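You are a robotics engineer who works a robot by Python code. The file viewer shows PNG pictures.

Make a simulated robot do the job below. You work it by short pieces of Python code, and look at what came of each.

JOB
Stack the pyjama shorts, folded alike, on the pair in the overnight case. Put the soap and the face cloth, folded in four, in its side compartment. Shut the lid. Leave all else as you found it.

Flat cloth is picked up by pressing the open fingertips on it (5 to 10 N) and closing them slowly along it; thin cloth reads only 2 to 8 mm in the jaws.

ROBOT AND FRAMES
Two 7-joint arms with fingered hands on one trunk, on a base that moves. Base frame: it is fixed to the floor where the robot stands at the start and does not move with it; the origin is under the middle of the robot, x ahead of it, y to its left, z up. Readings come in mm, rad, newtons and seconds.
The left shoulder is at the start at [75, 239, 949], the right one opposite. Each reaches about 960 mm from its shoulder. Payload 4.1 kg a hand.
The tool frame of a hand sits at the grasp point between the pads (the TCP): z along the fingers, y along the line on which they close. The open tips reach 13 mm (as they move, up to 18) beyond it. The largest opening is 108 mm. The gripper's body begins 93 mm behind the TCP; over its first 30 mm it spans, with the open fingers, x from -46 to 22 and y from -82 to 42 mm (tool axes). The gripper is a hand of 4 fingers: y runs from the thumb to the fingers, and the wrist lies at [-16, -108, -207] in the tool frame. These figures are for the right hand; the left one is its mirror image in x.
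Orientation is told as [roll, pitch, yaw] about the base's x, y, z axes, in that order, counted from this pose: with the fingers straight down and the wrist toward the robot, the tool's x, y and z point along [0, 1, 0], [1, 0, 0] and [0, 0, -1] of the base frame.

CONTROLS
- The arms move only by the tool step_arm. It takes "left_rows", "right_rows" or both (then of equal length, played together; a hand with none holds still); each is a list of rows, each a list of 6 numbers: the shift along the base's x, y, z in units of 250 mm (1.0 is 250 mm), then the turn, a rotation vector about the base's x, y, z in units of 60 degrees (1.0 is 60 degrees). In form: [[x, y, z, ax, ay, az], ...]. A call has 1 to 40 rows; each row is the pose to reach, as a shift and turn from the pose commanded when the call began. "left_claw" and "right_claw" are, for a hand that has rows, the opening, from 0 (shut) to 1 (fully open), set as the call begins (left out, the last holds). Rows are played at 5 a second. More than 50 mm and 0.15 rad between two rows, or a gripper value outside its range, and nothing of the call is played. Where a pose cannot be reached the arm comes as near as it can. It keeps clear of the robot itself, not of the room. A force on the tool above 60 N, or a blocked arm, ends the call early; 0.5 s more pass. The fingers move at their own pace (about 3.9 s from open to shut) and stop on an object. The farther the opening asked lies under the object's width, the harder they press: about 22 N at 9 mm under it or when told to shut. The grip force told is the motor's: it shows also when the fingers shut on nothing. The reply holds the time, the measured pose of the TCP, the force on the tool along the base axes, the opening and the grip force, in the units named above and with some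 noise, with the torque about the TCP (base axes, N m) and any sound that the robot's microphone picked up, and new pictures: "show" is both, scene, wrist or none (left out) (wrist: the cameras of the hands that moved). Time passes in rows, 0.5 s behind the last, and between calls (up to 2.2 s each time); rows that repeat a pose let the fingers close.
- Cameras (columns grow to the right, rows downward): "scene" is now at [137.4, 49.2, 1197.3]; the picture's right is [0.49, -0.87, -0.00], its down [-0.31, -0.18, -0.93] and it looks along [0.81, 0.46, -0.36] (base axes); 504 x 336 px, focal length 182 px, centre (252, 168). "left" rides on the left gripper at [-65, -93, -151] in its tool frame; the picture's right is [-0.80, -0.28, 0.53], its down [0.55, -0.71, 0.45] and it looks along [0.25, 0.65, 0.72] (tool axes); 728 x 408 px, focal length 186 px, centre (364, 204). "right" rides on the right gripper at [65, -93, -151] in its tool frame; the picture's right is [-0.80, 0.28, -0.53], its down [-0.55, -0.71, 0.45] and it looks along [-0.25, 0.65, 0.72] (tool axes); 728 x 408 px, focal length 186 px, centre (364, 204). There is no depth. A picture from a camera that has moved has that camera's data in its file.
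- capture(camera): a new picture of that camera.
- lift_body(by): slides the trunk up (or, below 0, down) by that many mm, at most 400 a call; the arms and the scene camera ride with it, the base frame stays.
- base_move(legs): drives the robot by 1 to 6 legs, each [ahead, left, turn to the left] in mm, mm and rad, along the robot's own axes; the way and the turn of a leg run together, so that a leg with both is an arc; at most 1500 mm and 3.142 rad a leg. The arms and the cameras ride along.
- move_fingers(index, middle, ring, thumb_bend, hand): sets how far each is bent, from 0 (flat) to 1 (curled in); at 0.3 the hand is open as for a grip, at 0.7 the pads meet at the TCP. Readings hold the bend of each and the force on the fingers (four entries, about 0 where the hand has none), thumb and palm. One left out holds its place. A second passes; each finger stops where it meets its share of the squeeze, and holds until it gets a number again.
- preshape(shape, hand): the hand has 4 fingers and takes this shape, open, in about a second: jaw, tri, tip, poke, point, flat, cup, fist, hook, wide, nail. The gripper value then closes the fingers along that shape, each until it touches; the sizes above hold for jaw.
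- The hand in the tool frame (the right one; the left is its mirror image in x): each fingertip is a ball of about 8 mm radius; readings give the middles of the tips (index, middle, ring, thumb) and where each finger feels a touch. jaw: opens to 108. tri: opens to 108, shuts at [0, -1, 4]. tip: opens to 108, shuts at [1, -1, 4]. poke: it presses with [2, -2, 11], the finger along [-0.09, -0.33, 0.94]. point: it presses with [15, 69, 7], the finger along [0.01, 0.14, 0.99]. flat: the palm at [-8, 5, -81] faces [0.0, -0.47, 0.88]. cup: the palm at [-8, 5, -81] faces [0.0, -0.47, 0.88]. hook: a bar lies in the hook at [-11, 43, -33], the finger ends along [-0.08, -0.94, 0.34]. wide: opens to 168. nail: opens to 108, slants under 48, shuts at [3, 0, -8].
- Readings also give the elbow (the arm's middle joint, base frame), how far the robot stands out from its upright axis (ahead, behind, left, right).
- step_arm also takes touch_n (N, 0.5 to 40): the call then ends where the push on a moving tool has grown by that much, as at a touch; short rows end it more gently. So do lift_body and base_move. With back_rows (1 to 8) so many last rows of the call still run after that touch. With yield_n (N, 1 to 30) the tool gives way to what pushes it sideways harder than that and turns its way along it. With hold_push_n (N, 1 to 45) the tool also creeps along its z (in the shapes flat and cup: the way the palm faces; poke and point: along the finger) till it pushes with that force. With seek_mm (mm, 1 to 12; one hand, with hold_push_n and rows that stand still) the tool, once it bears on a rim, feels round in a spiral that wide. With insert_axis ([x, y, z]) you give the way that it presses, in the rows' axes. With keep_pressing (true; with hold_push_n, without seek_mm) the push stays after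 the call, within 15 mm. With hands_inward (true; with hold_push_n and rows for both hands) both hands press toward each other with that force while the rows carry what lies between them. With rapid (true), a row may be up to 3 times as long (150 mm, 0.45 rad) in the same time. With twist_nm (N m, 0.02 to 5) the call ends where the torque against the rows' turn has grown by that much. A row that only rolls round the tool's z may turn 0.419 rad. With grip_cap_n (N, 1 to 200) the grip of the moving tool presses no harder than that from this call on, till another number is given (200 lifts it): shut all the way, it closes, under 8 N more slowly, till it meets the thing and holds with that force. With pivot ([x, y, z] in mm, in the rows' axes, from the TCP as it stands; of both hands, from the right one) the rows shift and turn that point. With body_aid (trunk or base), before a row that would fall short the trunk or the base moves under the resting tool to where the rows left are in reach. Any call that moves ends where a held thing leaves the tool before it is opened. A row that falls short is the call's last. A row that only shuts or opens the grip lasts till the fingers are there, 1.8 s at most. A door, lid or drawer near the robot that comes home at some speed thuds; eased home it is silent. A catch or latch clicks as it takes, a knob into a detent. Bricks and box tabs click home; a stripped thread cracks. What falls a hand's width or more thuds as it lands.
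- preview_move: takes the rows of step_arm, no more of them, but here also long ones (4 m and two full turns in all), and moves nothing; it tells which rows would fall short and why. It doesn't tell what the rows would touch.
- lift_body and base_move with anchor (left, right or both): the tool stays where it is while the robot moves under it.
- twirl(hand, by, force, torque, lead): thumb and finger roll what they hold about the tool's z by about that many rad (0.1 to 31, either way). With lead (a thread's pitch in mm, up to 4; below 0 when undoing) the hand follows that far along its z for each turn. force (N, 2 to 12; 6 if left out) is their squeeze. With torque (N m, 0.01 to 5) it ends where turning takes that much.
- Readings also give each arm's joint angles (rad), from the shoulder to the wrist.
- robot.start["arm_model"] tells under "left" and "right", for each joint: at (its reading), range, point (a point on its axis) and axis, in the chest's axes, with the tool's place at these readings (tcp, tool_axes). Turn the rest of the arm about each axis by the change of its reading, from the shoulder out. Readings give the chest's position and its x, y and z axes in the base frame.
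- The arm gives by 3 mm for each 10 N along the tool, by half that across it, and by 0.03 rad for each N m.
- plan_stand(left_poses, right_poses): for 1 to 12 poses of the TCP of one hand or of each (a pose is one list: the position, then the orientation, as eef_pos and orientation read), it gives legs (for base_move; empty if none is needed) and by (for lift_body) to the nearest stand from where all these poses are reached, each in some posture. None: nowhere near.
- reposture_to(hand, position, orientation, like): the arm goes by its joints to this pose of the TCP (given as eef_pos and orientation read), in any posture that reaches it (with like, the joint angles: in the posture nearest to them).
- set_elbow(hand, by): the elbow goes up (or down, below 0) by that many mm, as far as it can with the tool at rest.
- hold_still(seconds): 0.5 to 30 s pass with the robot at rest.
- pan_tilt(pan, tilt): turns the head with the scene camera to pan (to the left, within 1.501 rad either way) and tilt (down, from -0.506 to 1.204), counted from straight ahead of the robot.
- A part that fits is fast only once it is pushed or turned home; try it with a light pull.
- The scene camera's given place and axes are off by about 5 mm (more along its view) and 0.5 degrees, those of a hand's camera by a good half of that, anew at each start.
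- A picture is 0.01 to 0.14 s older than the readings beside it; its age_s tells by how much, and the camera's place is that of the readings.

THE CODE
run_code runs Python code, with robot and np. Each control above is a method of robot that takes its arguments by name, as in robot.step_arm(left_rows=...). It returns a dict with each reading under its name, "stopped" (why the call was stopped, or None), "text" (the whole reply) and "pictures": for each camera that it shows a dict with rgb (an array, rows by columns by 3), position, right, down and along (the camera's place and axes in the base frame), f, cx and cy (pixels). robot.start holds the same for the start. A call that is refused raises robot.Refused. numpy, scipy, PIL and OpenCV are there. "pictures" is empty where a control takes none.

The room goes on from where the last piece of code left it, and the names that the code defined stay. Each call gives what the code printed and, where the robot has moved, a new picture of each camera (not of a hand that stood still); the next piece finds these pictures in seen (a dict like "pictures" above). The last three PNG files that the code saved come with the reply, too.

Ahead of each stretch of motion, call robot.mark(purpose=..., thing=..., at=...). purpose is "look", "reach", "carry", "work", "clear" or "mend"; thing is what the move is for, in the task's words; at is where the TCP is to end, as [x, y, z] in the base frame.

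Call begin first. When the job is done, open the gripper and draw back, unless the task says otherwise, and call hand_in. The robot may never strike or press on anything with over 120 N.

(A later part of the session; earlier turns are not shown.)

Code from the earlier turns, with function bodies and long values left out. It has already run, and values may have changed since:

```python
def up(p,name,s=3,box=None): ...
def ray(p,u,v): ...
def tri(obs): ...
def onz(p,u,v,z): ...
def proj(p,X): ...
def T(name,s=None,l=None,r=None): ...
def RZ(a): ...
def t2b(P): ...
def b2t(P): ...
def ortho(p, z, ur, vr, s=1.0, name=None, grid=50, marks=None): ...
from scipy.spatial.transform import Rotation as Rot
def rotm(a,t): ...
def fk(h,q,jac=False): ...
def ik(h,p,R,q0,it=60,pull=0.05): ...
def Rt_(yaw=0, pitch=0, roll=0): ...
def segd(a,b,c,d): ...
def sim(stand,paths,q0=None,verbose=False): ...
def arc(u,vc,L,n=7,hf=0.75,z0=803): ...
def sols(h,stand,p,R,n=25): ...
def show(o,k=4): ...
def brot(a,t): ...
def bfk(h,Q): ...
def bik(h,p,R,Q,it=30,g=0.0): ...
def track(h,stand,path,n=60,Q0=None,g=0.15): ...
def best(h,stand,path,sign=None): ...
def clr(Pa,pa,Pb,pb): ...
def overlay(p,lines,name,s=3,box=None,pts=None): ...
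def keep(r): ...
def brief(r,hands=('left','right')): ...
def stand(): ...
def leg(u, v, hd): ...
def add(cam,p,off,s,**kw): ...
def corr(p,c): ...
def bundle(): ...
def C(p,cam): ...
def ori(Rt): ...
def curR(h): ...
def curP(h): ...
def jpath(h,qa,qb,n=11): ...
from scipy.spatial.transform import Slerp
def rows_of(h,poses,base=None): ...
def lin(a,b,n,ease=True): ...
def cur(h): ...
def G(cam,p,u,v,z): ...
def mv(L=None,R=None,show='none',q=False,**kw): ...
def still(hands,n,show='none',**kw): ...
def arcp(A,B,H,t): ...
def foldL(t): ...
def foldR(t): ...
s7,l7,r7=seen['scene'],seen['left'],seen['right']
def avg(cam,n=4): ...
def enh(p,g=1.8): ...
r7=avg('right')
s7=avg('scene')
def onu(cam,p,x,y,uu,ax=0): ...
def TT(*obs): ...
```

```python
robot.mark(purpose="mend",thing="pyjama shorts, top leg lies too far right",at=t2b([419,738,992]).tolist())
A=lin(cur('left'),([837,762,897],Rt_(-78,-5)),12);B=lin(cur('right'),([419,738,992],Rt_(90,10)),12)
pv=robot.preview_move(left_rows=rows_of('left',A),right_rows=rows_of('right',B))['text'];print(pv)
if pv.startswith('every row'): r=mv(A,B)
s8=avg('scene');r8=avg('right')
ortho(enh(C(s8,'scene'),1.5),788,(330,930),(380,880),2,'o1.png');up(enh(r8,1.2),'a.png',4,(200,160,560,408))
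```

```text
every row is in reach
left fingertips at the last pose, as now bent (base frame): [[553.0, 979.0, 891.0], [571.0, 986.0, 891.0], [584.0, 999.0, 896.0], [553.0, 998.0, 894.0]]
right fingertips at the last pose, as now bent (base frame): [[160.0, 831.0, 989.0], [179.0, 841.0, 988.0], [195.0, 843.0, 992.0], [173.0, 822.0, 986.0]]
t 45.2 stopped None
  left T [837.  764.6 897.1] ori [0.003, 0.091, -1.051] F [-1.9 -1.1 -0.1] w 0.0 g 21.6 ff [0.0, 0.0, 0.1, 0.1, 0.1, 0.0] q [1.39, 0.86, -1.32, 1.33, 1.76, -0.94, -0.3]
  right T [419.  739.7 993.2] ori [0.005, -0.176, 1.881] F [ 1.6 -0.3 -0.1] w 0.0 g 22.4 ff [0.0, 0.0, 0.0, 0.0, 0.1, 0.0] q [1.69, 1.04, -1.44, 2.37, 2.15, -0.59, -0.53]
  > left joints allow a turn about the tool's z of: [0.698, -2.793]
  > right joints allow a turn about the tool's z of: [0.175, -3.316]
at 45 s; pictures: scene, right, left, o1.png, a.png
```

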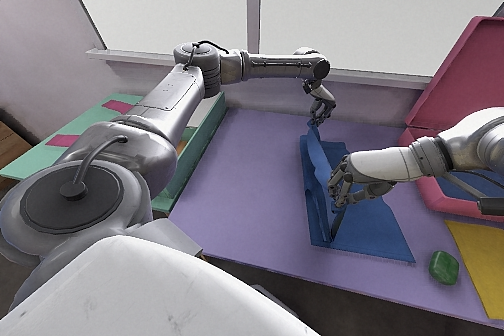

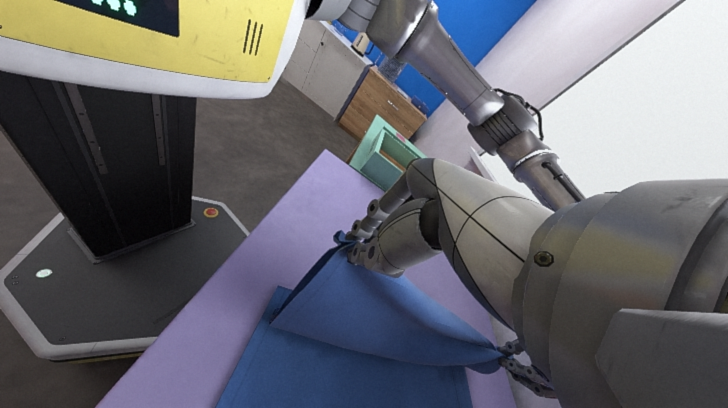

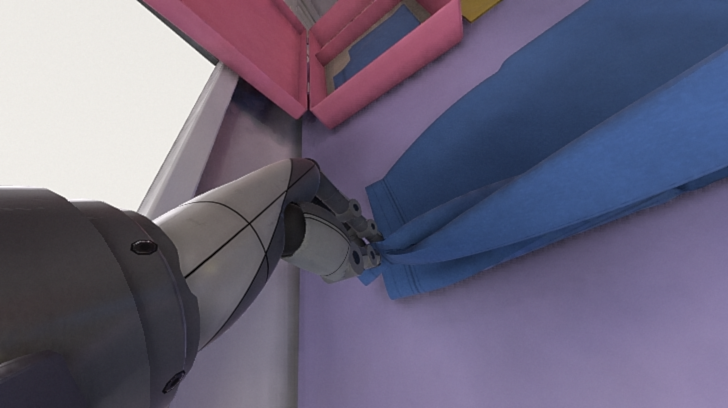

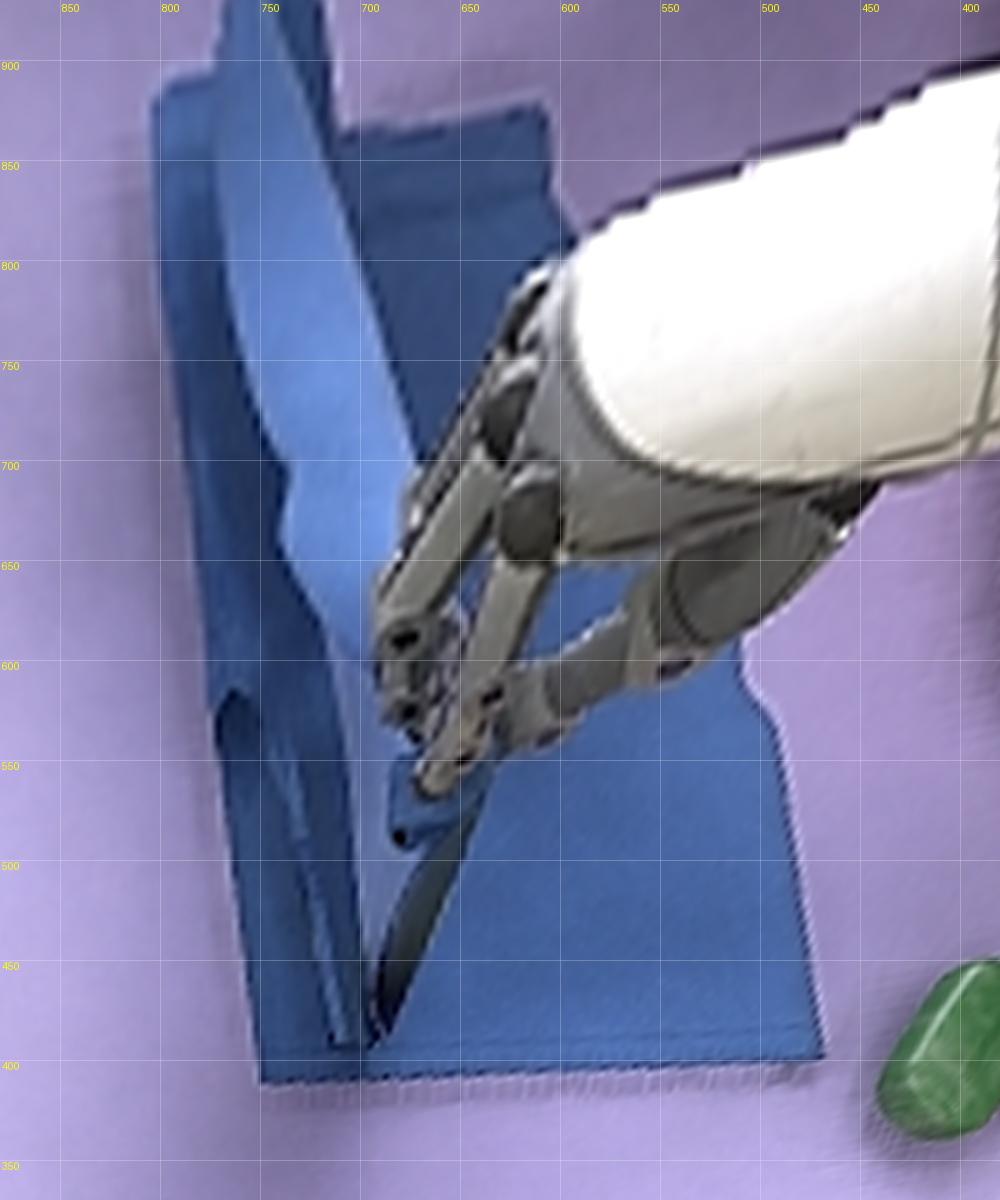

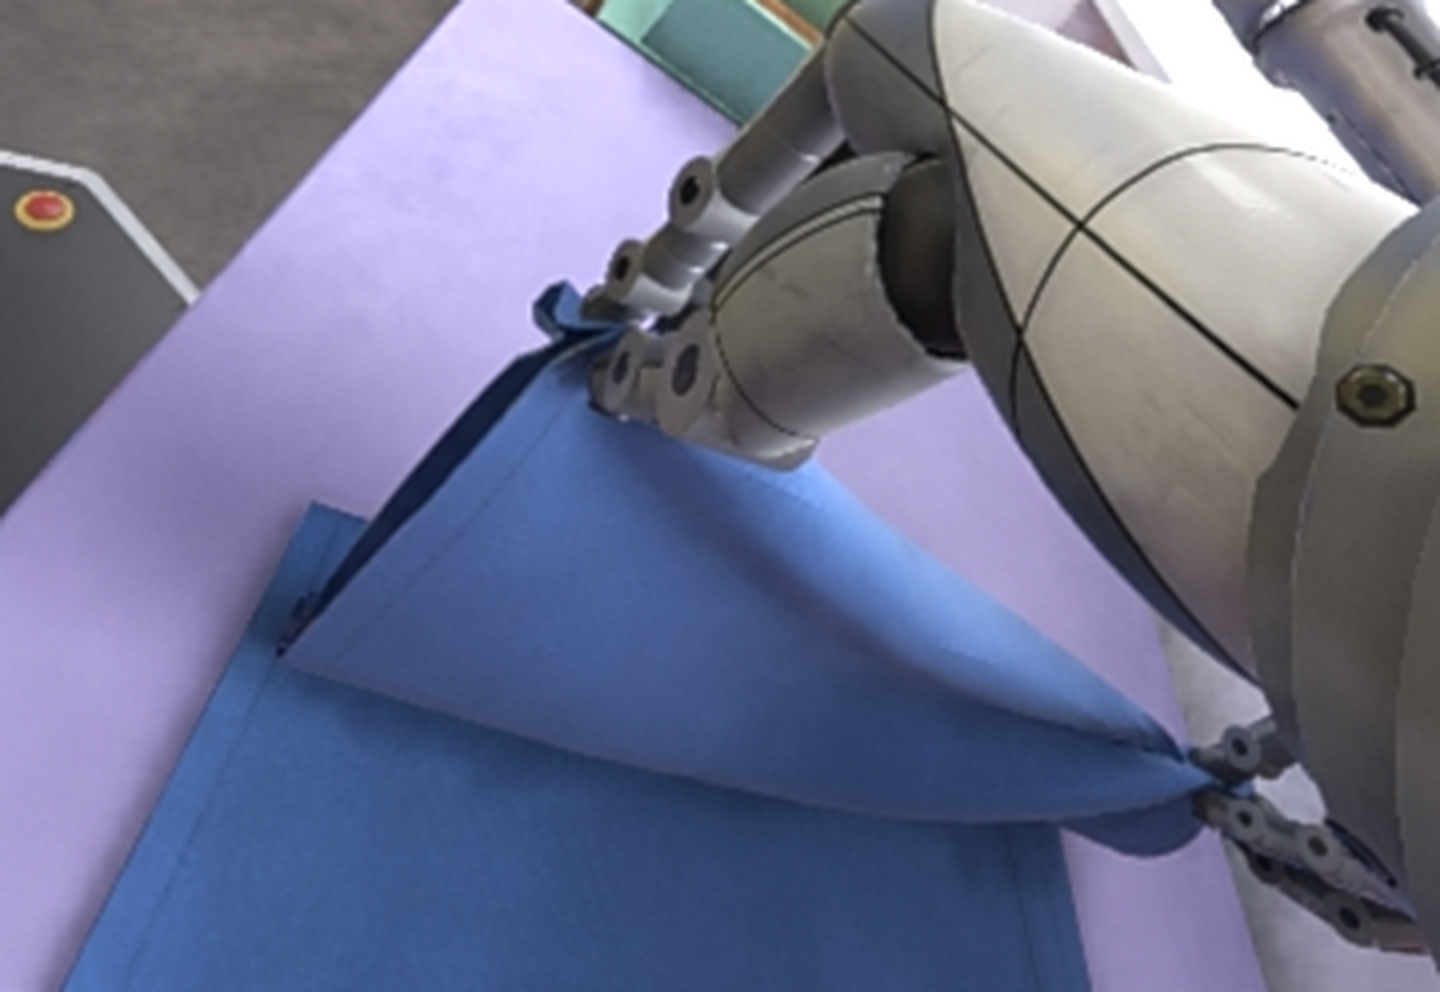

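```python
robot.mark(purpose="mend",thing="pyjama shorts, top leg lies too far right",at=t2b([421,800,1022]).tolist())
A=lin(cur('left'),([837,812,910],Rt_(-78,0)),6);B=lin(cur('right'),([421,800,1022],Rt_(90,8)),6)
pv=robot.preview_move(left_rows=rows_of('left',A),right_rows=rows_of('right',B))['text'];print(pv)
if pv.startswith('every row'): r=mv(A,B)
s8=avg('scene');r8=avg('right')
ortho(enh(C(s8,'scene'),1.5),788,(330,930),(380,880),2,'o1.png');up(enh(r8,1.2),'a.png',4,(200,160,560,408))
```

```text
every row is in reach
left fingertips at the last pose, as now bent (base frame): [[537.0, 1023.0, 905.0], [557.0, 1031.0, 904.0], [569.0, 1044.0, 909.0], [539.0, 1043.0, 906.0]]
right fingertips at the last pose, as now bent (base frame): [[143.0, 889.0, 1017.0], [162.0, 897.0, 1017.0], [178.0, 901.0, 1021.0], [157.0, 880.0, 1016.0]]
t 47.1 stopped None
  left T [837.6 812.1 909.8] ori [-0.004, -0.003, -1.049] F [-1.7 -0.8  0.9] w 0.0 g 21.9 ff [0.1, 0.0, 0.0, 0.0, 0.0, 0.1] q [1.33, 1.0, -1.27, 1.44, 1.82, -0.88, -0.37]
  right T [ 422.   800.3 1021.9] ori [0.002, -0.138, 1.885] F [ 0.6 -0.9 -0.6] w 0.0 g 21.9 ff [0.1, 0.0, 0.0, 0.0, 0.0, 0.1] q [1.85, 0.9, -1.48, 2.36, 2.08, -0.52, -0.32]
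  > left joints allow a turn about the tool's z of: [0.873, -3.142]
  > right joints allow a turn about the tool's z of: [0.175, -3.316]
at 47 s; pictures: scene, right, left, o1.png, a.png
```

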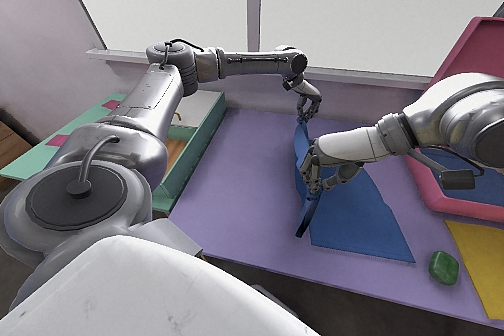

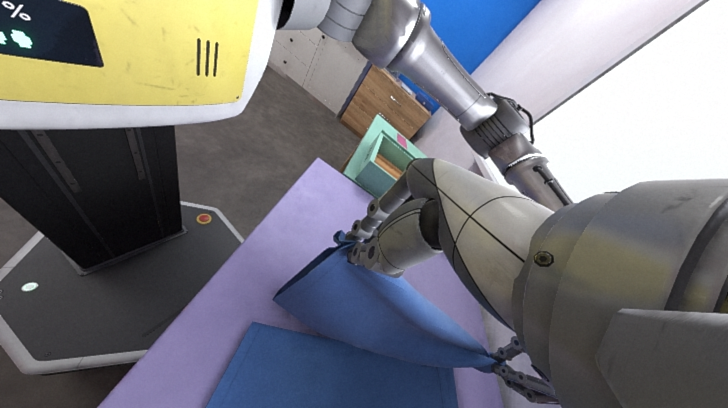

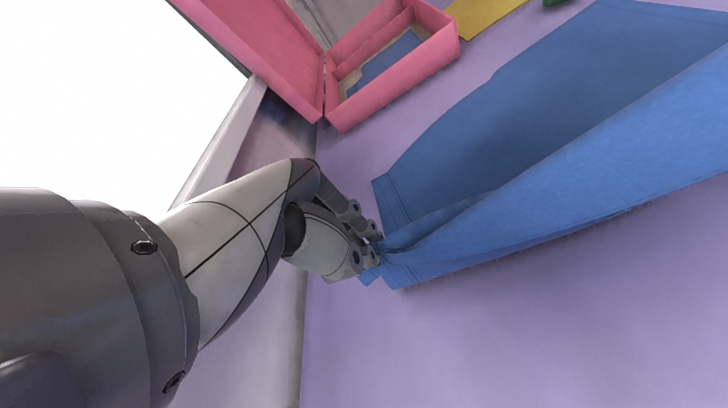

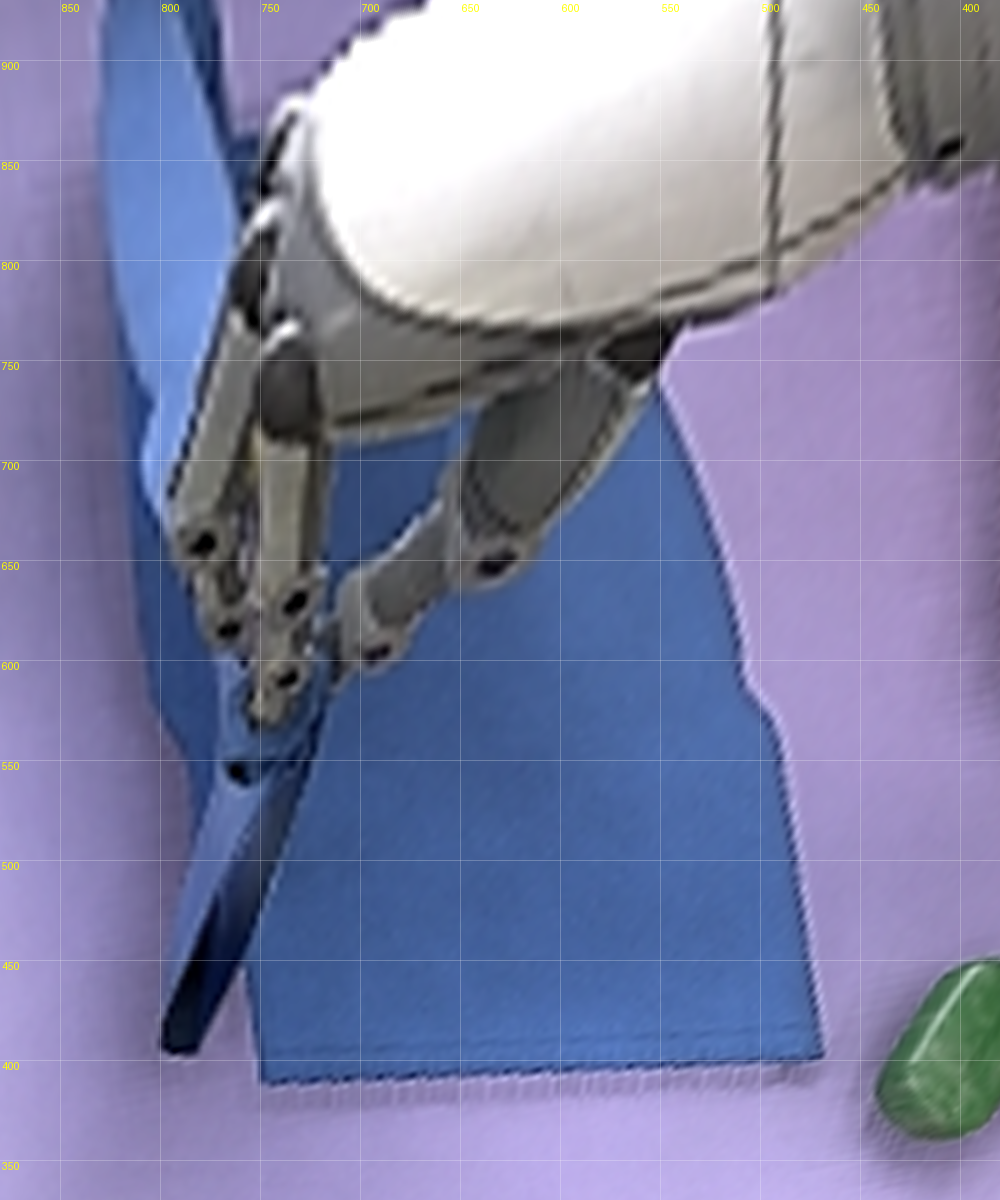

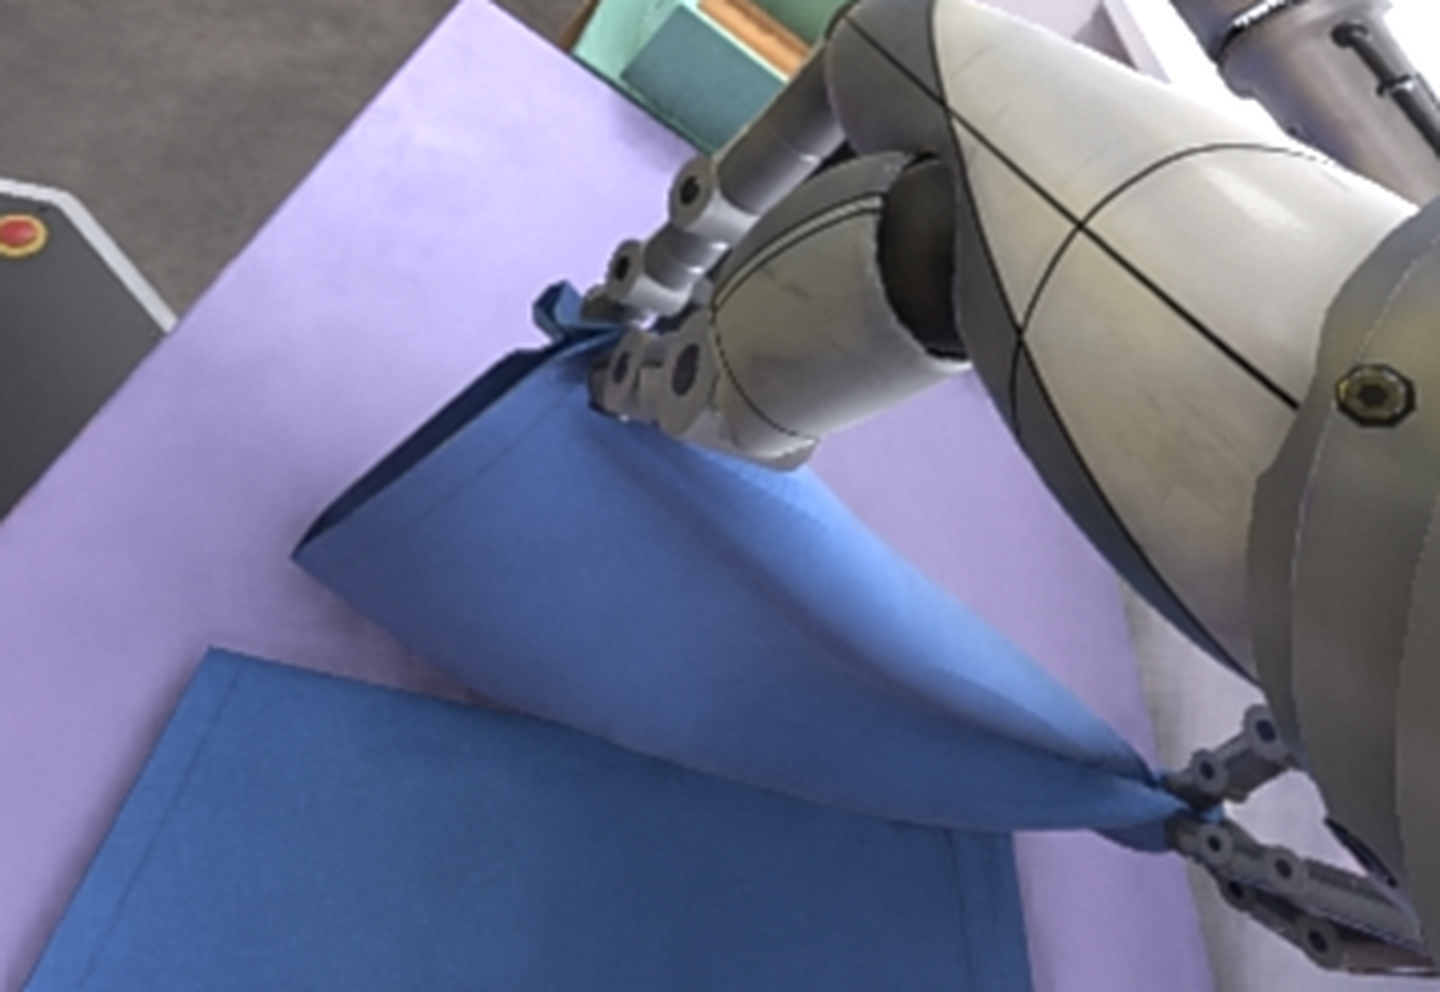

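```python
robot.mark(purpose="work",thing="pyjama shorts, fold lengthwise",at=t2b([428,533,812]).tolist())
def spl(way,n,ease=True,w=None):
    # piecewise-linear through poses, timed by weights w, lightly smoothed
    P=np.array([a[0] for a in way],float)
    if w is None:
        w=np.linalg.norm(np.diff(P,axis=0),axis=1)+np.array([200*np.linalg.norm(Rot.from_matrix(way[i+1][1]@way[i][1].T).as_rotvec()) for i in range(len(way)-1)])+1e-6
    k=np.r_[0,np.cumsum(w)]/np.sum(w);k[-1]=1;s=np.arange(1,n+1)/n
    if ease:s=0.5*s+0.5*(0.5-0.5*np.cos(np.pi*s))
    s=np.clip(s,0,1);sl=Slerp(k,Rot.from_matrix([a[1] for a in way]))
    return [(np.array([np.interp(t,k,P[:,j]) for j in range(3)]),sl(t).as_matrix()) for t in s]
w=[36,27,270,22]
A=spl([cur('left'),([837,785,908],Rt_(-78,-2)),([837,770,900],Rt_(-78,-3)),([838,682,820],Rt_(-78,-14)),([838,673,812],Rt_(-78,-15))],20,w=w)
B=spl([cur('right'),([421,766,1018],Rt_(90,9)),([421,746,1002],Rt_(90,11)),([427,548,822],Rt_(90,33)),([428,533,812],Rt_(90,35))],20,w=w)
print([round(np.linalg.norm(a[0]-b[0])) for a,b in zip(A,B)])
pv=robot.preview_move(left_rows=rows_of('left',A),right_rows=rows_of('right',B))['text'];print(pv)
if pv.startswith('every row'): r=mv(A,B)
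s8=avg('scene');r8=avg('right')
ortho(enh(C(s8,'scene'),1.5),788,(330,930),(380,880),2,'o1.png');up(enh(r8,1.2),'a.png',4,(200,160,560,408))
```

```text
[431, 431, 431, 430, 428, 427, 426, 425, 424, 424, 424, 425, 426, 427, 428, 429, 431, 432, 433, 433]
every row is in reach
left fingertips at the last pose, as now bent (base frame): [[580.0, 892.0, 806.0], [600.0, 900.0, 804.0], [612.0, 912.0, 811.0], [582.0, 910.0, 811.0]]
right fingertips at the last pose, as now bent (base frame): [[231.0, 638.0, 808.0], [249.0, 647.0, 809.0], [267.0, 649.0, 811.0], [244.0, 631.0, 801.0]]
t 51.8 stopped None
  left T [837.9 670.4 812.4] ori [0.0, 0.265, -1.045] F [-1.2 -0.   1.1] w 0.0 g 22.2 ff [0.1, 0.1, 0.1, 0.1, 0.1, 0.1] q [1.42, 0.41, -1.39, 0.76, 1.74, -1.04, -0.42]
  right T [426.5 532.1 811.1] ori [-0.005, -0.609, 1.887] F [3.9 1.7 1.2] w 0.0 g 21.8 ff [0.1, 0.1, 0.0, 0.1, 0.0, 0.0] q [0.79, 1.11, -0.98, 1.72, 2.58, -1.19, -1.62]
  > left joints allow a turn about the tool's z of: [0.0, -1.745]
  > right joints allow a turn about the tool's z of: [1.92, -2.094]
at 52 s; pictures: scene, right, left, o1.png, a.png
```

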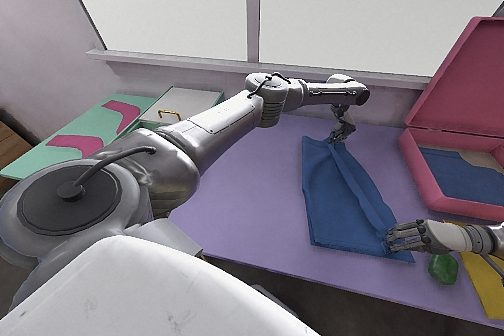

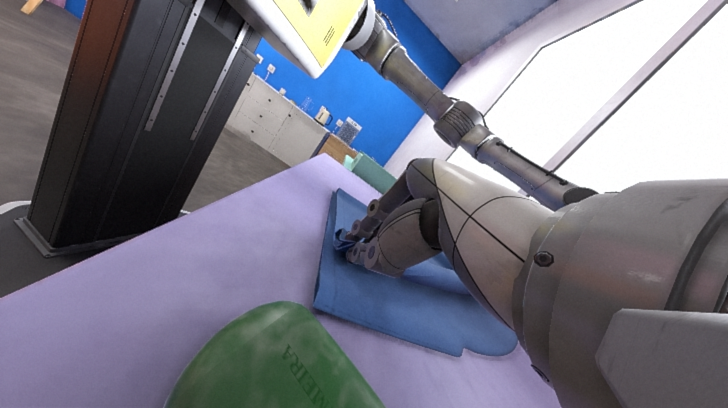

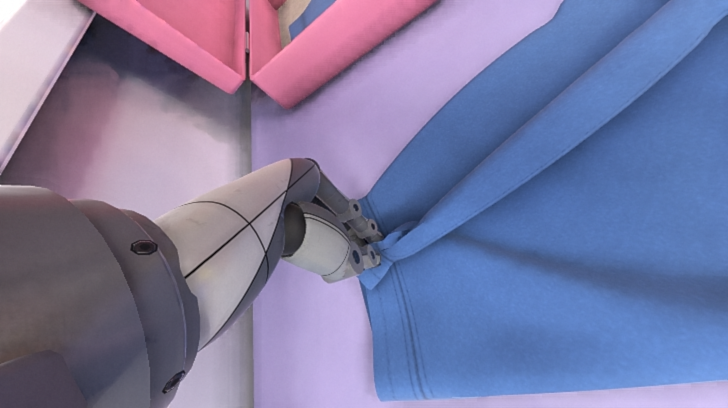

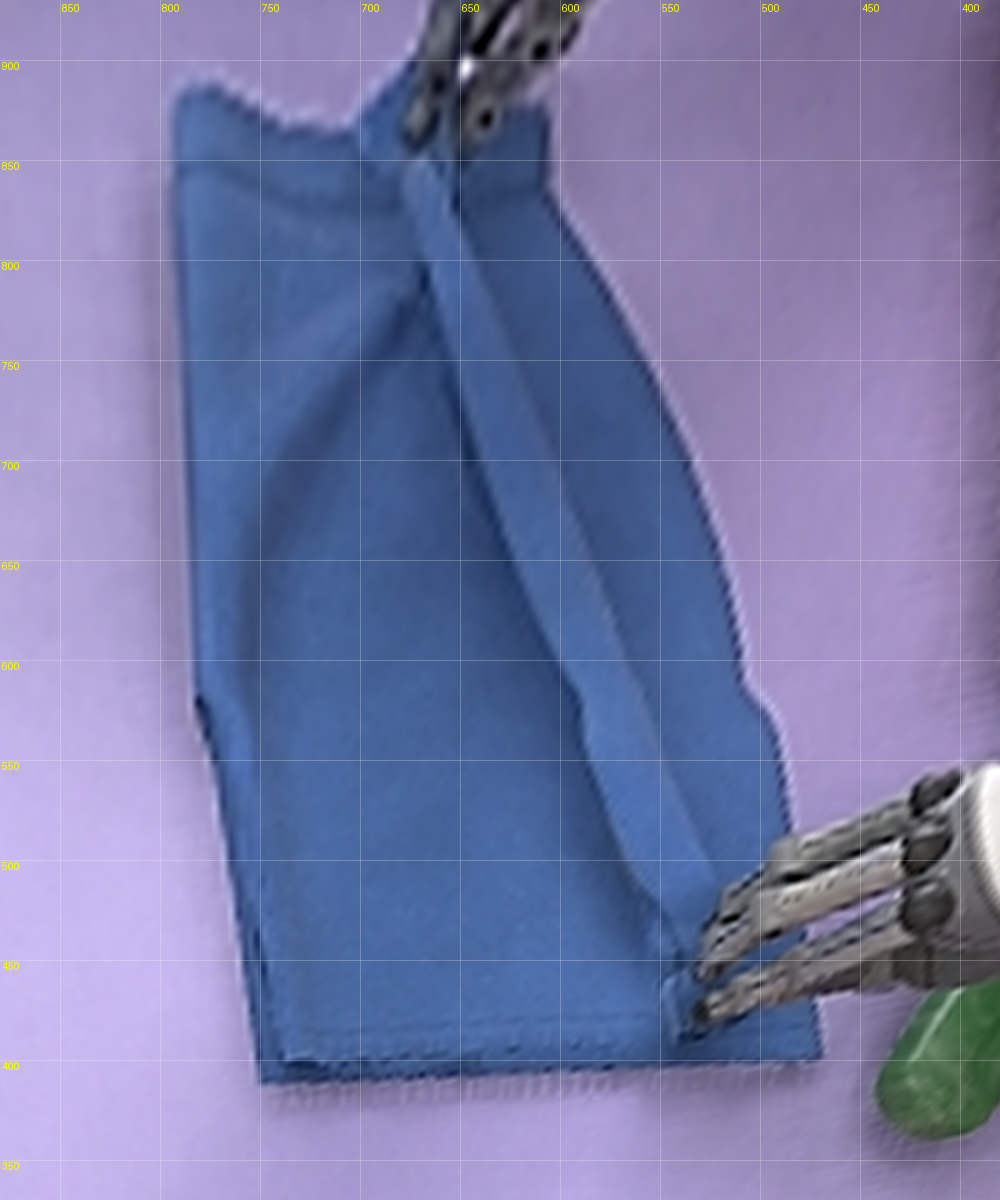

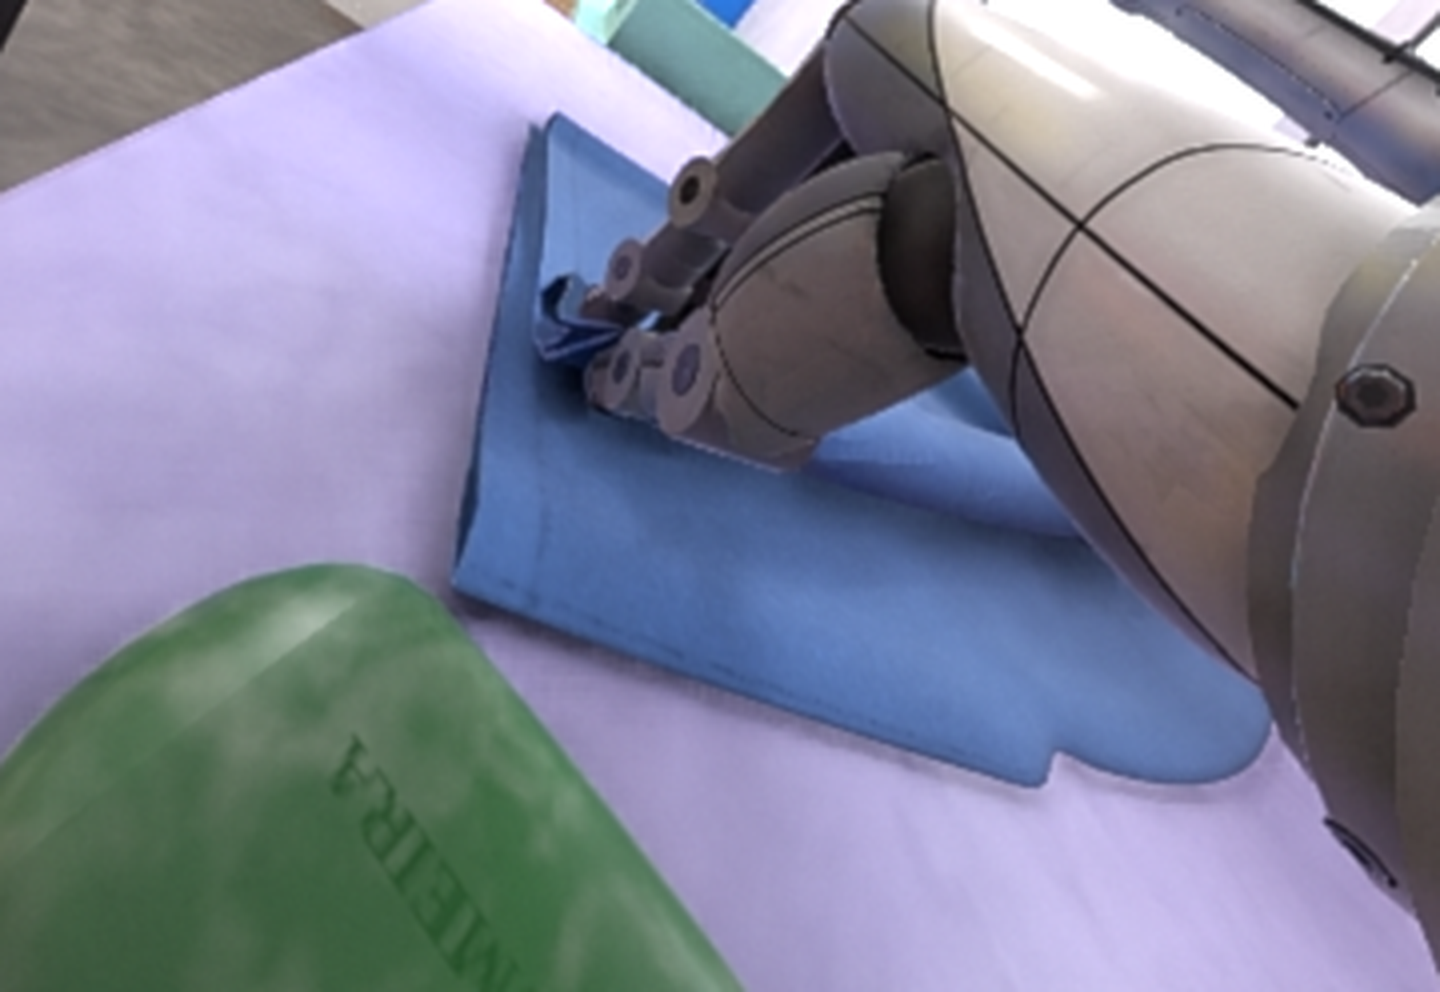

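```python
robot.mark(purpose="clear",thing="pyjama shorts",at=t2b([428,528,822]).tolist())
A=lin(cur('left'),([838,668,820],Rt_(-78,-10)),9);B=lin(cur('right'),([428,528,822],Rt_(90,25)),9)
r=mv(A,B,left_claw=0.5,right_claw=0.5)
s8=avg('scene');r8=avg('right')
ortho(enh(C(s8,'scene'),1.5),788,(330,930),(380,880),2,'o1.png')
```

```text
t 54.9 stopped None
  left T [837.6 671.6 819.6] ori [0.004, 0.175, -1.044] F [-0.6 -1.  -0.1] w 54.2 g 0.0 ff [0.1, 0.1, 0.1, 0.0, 0.1, 0.0] q [1.4, 0.5, -1.37, 0.92, 1.72, -0.95, -0.36]
  right T [429.  529.3 822.1] ori [-0.002, -0.443, 1.885] F [ 2.2 -0.9  0.3] w 54.2 g 0.1 ff [0.0, 0.1, 0.0, 0.0, 0.0, 0.0] q [0.88, 1.17, -1.03, 1.84, 2.44, -1.1, -1.48]
  > left joints allow a turn about the tool's z of: [0.175, -1.92]
  > right joints allow a turn about the tool's z of: [0.873, -2.269]
at 55 s; pictures: scene, right, left, o1.png
```

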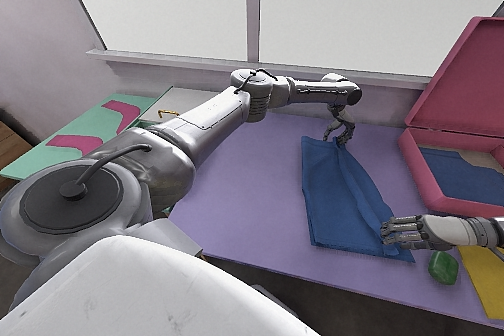

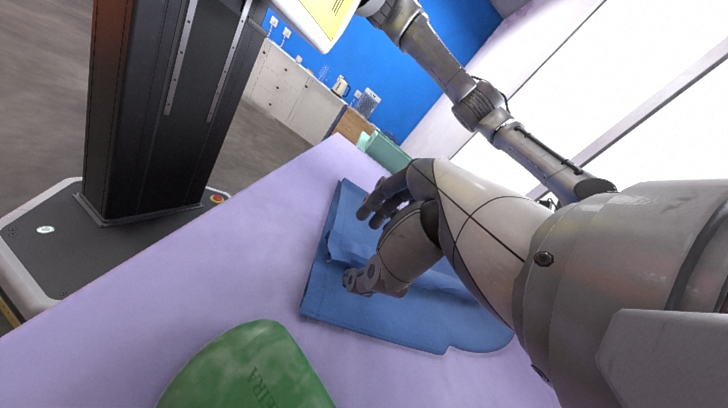

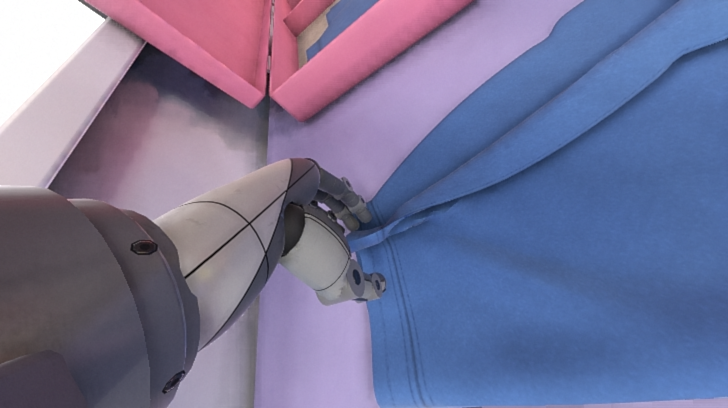

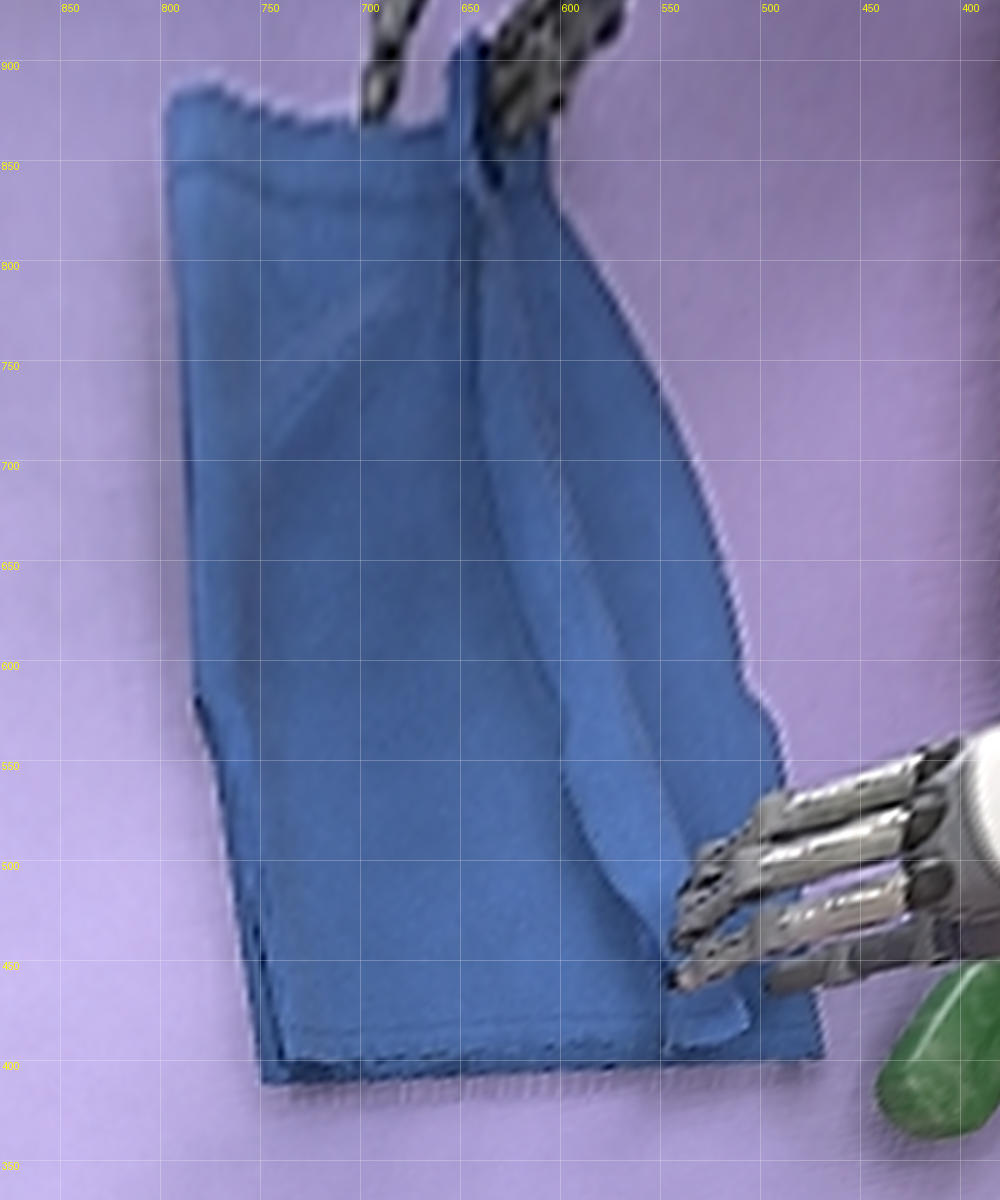

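```python
l8=avg('left')
up(enh(l8,1.3),'a.png',3.5,(300,0,728,408));up(enh(r8,1.3),'b.png',6,(280,160,530,370));up(enh(s8,1.8),'c.png',9,(290,120,430,275))
```

```text
at 55 s; pictures: a.png, b.png, c.png
```

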